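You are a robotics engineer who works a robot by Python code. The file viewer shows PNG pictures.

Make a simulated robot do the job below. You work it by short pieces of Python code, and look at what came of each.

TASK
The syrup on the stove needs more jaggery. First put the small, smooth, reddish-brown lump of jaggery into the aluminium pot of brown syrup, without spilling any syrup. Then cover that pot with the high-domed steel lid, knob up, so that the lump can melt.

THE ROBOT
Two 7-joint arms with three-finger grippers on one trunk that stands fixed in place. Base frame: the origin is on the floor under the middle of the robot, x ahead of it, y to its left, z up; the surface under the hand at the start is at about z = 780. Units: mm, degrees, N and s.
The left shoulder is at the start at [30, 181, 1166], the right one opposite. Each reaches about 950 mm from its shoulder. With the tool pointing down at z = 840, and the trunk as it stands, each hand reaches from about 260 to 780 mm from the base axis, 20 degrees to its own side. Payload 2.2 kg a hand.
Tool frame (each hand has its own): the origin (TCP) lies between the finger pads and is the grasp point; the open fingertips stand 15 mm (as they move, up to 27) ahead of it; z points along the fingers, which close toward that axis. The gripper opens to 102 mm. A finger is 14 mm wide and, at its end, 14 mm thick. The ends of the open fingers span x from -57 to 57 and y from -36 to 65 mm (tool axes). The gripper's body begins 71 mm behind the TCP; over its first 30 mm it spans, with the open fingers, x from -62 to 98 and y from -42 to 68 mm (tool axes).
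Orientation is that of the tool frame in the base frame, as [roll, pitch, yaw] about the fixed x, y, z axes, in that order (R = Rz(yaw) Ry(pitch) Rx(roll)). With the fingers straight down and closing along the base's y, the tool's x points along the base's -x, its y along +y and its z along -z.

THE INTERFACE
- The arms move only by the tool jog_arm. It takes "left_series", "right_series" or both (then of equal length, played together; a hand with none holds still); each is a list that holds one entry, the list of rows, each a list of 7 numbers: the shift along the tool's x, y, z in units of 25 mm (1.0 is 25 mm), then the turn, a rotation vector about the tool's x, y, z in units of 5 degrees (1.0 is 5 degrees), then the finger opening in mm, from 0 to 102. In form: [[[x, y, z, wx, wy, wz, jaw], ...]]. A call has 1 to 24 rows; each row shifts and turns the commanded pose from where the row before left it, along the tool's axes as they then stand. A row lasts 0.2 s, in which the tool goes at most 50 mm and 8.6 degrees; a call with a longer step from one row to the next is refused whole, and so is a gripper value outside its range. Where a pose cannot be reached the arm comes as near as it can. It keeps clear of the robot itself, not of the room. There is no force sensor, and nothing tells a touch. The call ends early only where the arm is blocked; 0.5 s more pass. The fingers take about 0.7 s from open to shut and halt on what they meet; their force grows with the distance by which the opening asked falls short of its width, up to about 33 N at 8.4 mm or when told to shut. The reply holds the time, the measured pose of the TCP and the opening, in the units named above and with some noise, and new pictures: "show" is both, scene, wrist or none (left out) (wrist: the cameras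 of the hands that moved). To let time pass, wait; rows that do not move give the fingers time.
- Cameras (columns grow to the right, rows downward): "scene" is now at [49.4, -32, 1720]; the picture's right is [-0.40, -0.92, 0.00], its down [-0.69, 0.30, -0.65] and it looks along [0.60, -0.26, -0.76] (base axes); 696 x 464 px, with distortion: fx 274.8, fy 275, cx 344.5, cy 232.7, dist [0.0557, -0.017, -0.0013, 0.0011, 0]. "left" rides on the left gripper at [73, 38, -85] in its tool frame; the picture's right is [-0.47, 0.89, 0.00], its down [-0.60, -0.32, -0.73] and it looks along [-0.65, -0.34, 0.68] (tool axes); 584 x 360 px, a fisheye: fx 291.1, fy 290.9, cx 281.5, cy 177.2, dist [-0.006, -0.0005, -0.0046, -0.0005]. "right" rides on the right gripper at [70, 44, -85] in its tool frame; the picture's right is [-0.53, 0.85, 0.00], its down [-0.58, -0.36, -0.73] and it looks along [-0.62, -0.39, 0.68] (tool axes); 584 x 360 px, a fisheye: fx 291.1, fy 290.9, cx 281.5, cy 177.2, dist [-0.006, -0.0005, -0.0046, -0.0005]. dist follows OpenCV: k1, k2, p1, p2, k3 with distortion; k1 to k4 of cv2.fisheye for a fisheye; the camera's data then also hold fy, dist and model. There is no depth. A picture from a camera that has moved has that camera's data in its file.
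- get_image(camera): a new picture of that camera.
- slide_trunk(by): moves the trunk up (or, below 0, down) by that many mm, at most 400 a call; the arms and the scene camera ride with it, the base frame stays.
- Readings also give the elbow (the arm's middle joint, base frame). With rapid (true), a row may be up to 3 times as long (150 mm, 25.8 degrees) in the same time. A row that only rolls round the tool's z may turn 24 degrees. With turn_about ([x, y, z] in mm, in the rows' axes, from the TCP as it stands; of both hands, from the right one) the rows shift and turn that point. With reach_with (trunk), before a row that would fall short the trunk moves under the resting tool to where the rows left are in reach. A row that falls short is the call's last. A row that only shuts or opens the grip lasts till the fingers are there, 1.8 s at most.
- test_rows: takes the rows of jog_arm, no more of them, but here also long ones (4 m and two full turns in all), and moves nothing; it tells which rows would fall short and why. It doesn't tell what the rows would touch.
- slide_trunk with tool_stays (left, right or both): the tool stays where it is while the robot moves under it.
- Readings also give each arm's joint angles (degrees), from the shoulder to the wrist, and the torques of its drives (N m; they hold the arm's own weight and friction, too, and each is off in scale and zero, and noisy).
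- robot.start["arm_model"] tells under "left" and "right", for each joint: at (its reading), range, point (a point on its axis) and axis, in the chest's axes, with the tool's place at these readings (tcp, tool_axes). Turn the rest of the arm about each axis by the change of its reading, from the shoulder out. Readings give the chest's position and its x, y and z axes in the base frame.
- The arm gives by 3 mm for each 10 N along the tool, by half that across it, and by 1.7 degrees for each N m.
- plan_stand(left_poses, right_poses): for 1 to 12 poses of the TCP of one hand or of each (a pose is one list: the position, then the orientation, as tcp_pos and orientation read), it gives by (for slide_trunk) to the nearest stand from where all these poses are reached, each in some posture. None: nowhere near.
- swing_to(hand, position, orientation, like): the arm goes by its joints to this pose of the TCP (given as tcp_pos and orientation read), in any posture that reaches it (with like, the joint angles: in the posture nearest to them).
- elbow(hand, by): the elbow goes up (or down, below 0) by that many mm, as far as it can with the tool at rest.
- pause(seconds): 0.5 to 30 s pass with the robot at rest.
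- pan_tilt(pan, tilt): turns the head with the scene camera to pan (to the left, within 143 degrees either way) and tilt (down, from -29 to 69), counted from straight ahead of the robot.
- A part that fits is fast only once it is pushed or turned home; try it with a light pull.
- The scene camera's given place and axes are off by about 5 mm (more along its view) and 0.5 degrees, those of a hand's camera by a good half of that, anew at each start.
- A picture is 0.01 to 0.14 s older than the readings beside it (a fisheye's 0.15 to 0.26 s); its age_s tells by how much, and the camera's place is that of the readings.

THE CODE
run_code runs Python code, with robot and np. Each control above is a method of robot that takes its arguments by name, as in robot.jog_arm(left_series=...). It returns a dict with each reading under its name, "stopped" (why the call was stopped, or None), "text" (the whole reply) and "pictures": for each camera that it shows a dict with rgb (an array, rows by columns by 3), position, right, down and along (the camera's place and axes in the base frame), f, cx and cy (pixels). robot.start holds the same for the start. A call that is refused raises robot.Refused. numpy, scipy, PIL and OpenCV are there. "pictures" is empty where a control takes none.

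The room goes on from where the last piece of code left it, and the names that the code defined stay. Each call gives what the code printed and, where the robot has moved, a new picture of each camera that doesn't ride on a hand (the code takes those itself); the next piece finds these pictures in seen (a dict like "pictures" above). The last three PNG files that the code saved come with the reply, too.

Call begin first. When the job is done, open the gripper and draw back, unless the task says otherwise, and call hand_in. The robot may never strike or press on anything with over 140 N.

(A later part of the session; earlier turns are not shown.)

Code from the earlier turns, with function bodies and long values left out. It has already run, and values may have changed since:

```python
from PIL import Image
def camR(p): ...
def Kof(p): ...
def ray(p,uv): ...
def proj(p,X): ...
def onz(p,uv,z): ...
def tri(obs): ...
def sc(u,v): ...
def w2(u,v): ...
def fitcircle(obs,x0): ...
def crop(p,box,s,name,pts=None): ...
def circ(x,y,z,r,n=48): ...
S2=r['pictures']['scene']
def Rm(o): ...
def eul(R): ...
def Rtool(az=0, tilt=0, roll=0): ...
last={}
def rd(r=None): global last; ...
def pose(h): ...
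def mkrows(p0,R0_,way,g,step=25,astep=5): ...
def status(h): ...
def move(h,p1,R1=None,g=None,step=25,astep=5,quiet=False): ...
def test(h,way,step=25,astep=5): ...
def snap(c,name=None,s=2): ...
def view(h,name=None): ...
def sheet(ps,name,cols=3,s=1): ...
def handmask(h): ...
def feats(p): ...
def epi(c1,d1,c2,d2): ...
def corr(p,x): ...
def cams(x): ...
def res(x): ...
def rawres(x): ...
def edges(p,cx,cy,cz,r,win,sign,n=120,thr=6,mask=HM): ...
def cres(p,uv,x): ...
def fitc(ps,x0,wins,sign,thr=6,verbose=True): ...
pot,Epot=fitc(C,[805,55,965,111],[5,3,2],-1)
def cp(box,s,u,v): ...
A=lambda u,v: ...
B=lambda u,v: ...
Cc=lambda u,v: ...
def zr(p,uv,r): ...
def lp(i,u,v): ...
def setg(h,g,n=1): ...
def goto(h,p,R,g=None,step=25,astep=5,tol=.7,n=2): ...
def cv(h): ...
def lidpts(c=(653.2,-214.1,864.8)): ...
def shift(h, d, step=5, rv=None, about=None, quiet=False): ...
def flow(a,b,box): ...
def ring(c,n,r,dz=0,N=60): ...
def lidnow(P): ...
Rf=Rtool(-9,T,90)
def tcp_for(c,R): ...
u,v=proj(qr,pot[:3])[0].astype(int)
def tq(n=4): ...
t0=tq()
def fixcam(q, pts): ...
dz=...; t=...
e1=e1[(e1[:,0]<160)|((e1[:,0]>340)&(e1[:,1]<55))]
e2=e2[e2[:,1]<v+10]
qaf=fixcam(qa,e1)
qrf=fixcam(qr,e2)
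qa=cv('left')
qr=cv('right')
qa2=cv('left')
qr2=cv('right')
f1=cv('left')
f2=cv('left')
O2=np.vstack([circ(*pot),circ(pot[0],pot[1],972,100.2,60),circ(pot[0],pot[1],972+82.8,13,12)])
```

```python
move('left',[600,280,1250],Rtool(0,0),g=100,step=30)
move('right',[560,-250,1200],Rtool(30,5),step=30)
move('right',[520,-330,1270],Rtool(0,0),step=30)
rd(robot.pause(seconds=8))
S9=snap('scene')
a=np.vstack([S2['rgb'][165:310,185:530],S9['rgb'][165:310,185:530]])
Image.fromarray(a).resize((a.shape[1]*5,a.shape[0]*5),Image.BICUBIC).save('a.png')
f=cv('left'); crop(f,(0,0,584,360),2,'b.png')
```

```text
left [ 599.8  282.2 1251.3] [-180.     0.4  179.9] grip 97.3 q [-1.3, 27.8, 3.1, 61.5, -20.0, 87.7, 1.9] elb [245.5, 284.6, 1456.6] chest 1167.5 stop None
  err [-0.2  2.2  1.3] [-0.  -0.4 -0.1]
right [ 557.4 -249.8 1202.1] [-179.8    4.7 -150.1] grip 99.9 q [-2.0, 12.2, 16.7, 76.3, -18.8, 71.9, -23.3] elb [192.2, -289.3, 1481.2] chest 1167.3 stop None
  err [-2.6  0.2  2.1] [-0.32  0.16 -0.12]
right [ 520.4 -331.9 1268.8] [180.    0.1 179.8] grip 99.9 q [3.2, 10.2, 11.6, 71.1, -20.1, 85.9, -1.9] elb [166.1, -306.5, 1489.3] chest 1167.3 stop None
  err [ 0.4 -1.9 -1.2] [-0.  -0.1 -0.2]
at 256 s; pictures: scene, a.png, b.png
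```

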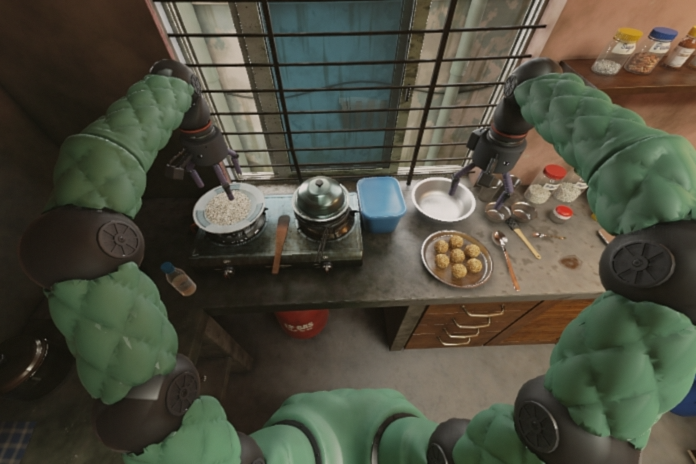

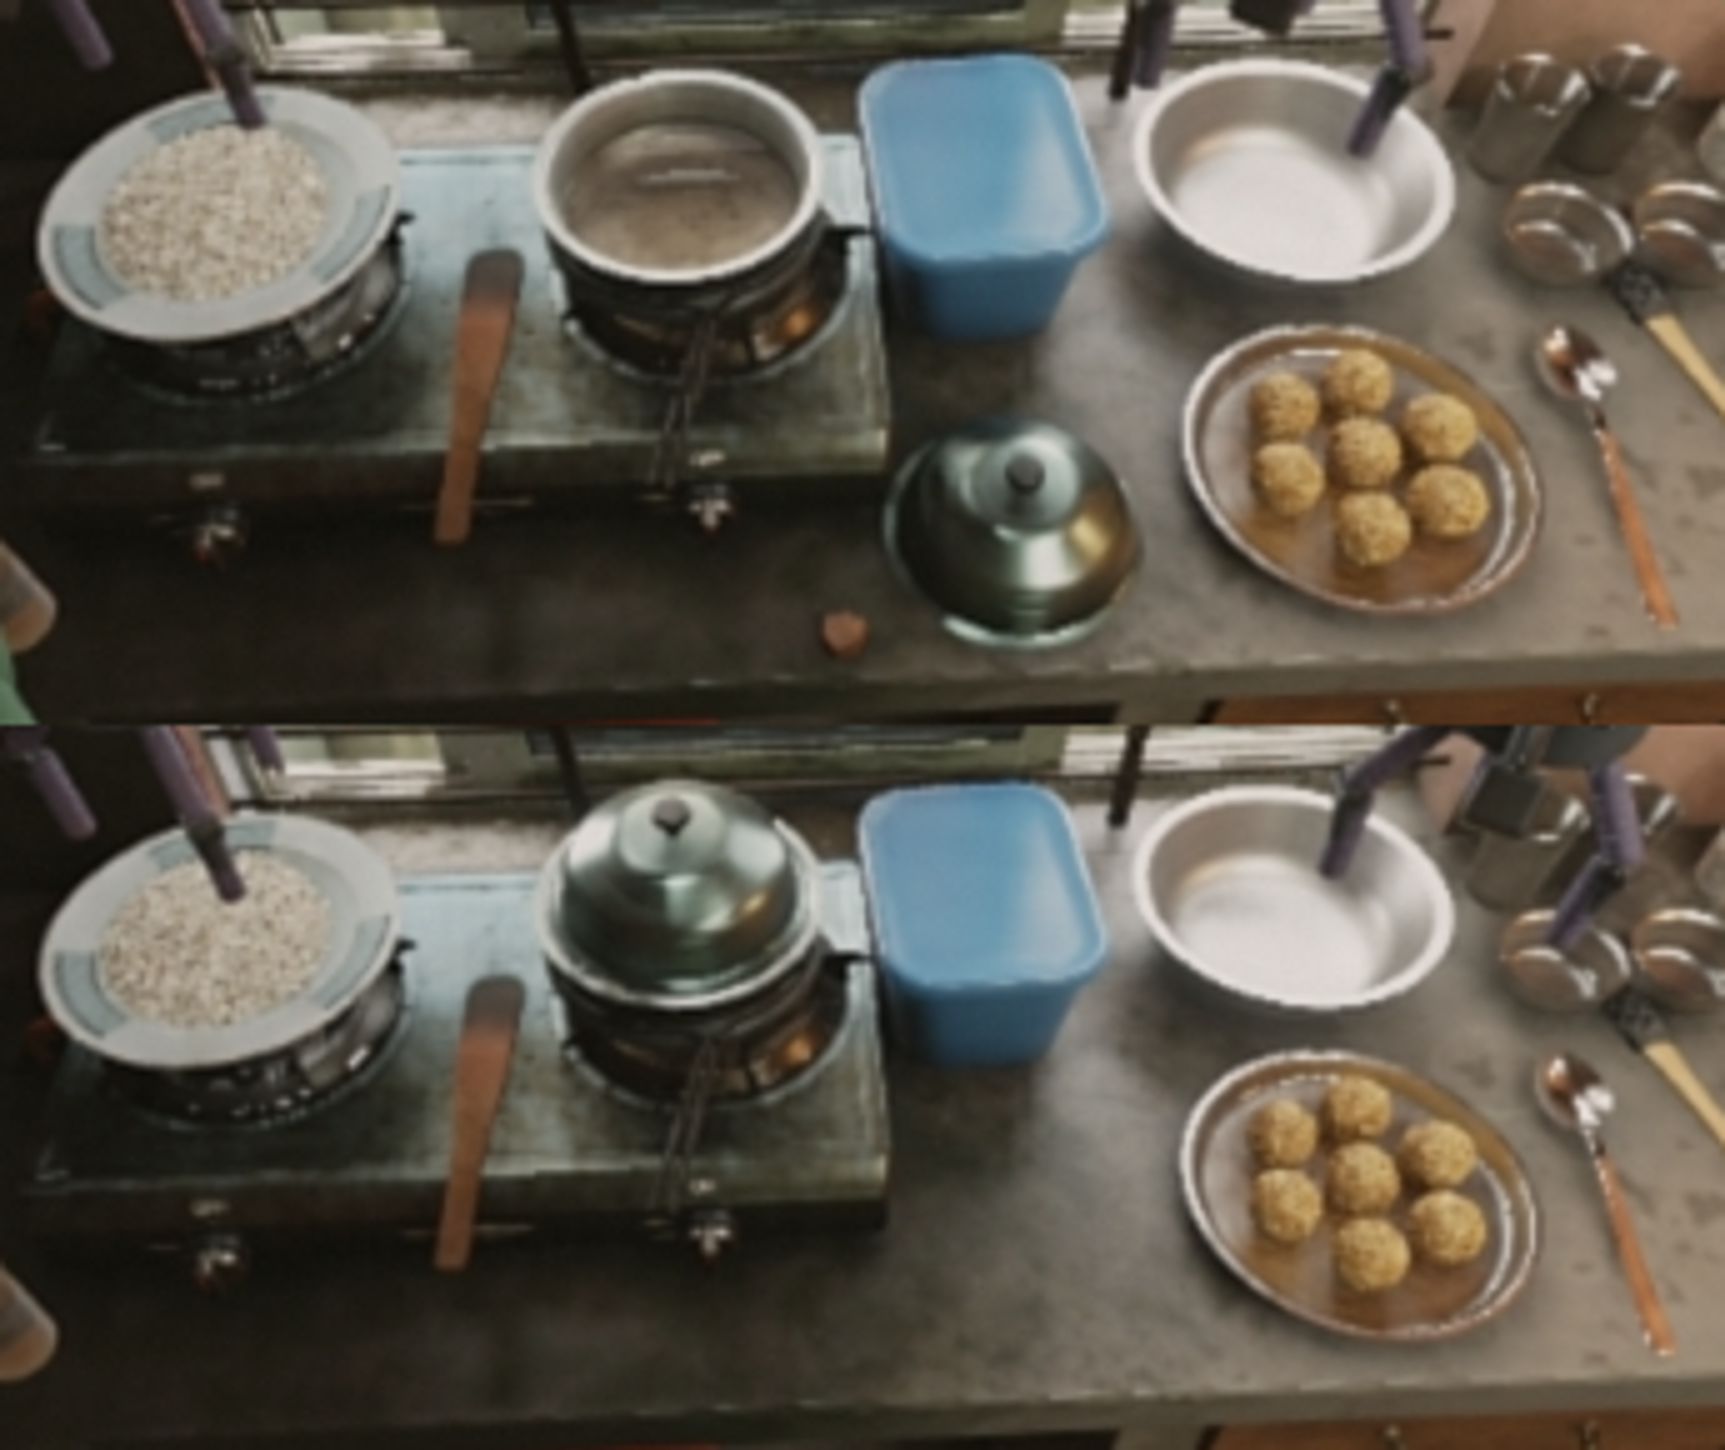

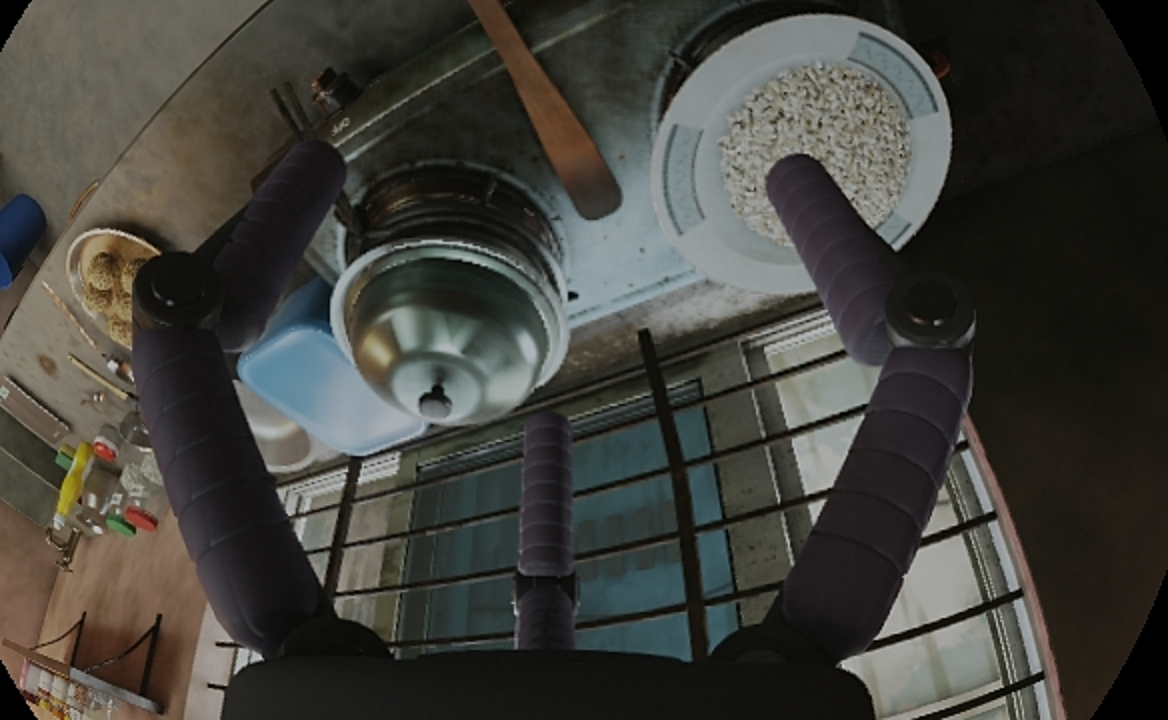

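```python
print(onz(f,[w2(938,62)],800),onz(S9,[cp((185,165),5,38,1035-725)],800))
t=test('left',[([580,520,1150],Rtool(25,0))]);print(t)
if 'every row' in t:
    move('left',[580,520,1150],Rtool(25,0),step=30)
    f=cv('left'); crop(f,(0,0,584,360),2,'b.png'); crop(f,(180,30,400,200),6,'a.png')
    move('left',[600,280,1250],Rtool(0,0),step=30)
```

```text
[[831.63 607.52 800.  ]] [[831.81 603.66 800.  ]]
every row is in reach
left [ 576.7  518.1 1148.4] [-179.8   -0.3 -155.2] grip 97.3 q [24.3, 34.8, 2.4, 53.3, -18.3, 81.5, 2.0] elb [256.8, 374.1, 1396.3] chest 1167.1 stop None
  err [-3.3 -1.9 -1.6] [-0.31  0.19 -0.2 ]
left [ 602.   280.6 1249.9] [ 179.8    0.2 -179.7] grip 97.3 q [-1.6, 28.0, 4.2, 60.1, -20.4, 88.1, 2.7] elb [250.0, 278.5, 1456.7] chest 1166.8 stop None
  err [ 2.   0.6 -0.1] [ 0.2 -0.2  0.3]
at 261 s; pictures: scene, b.png, a.png
```

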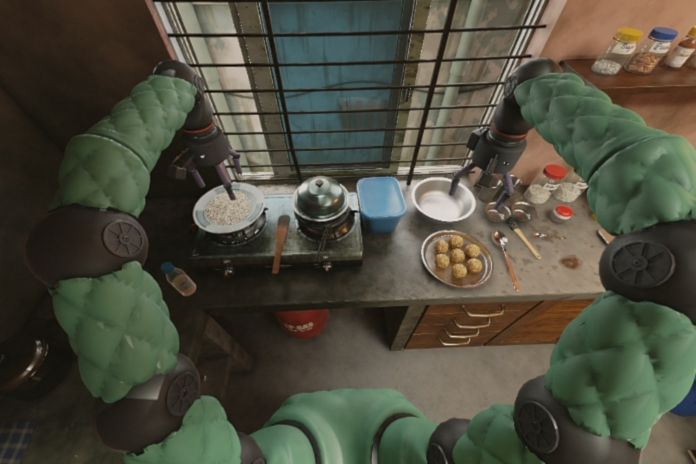

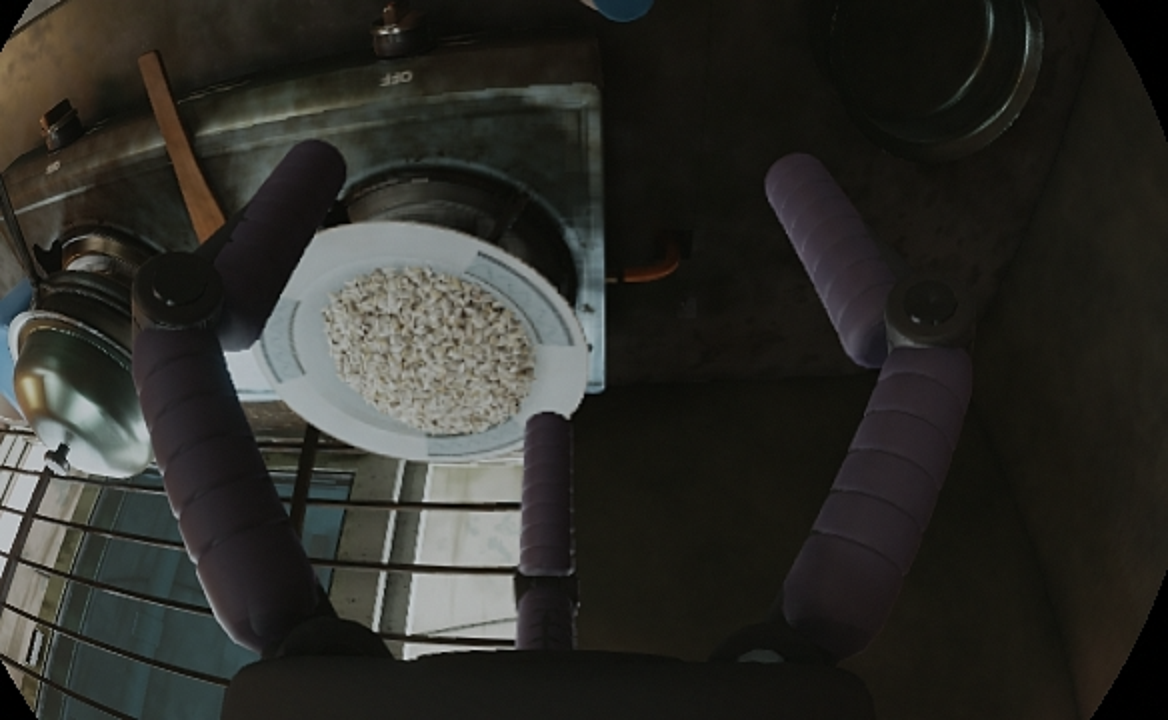

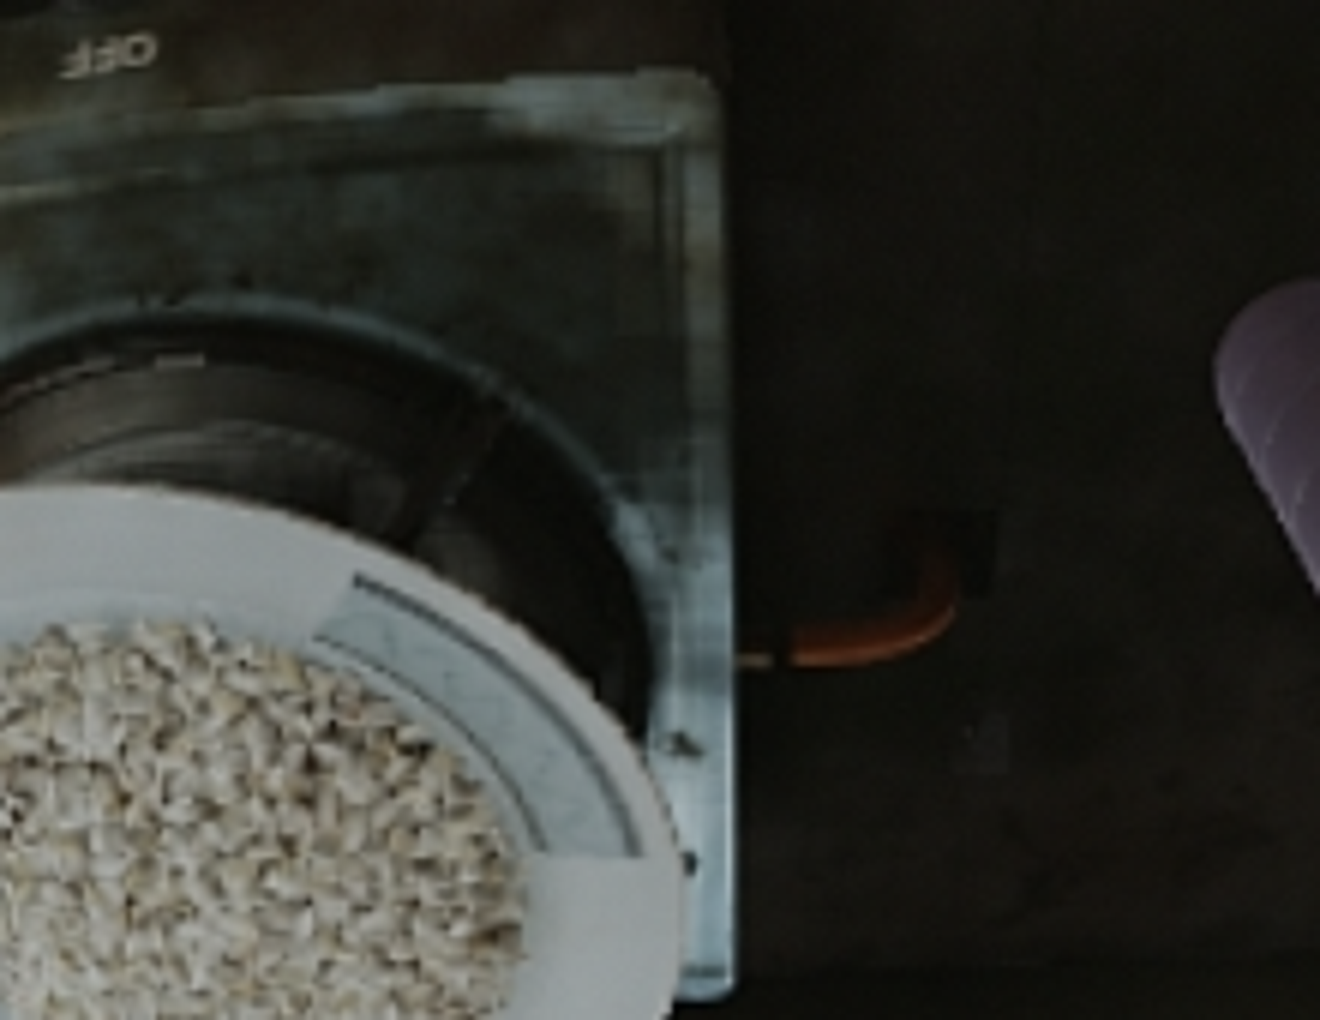

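Request:
hand_in()

```text
Handed in.
```

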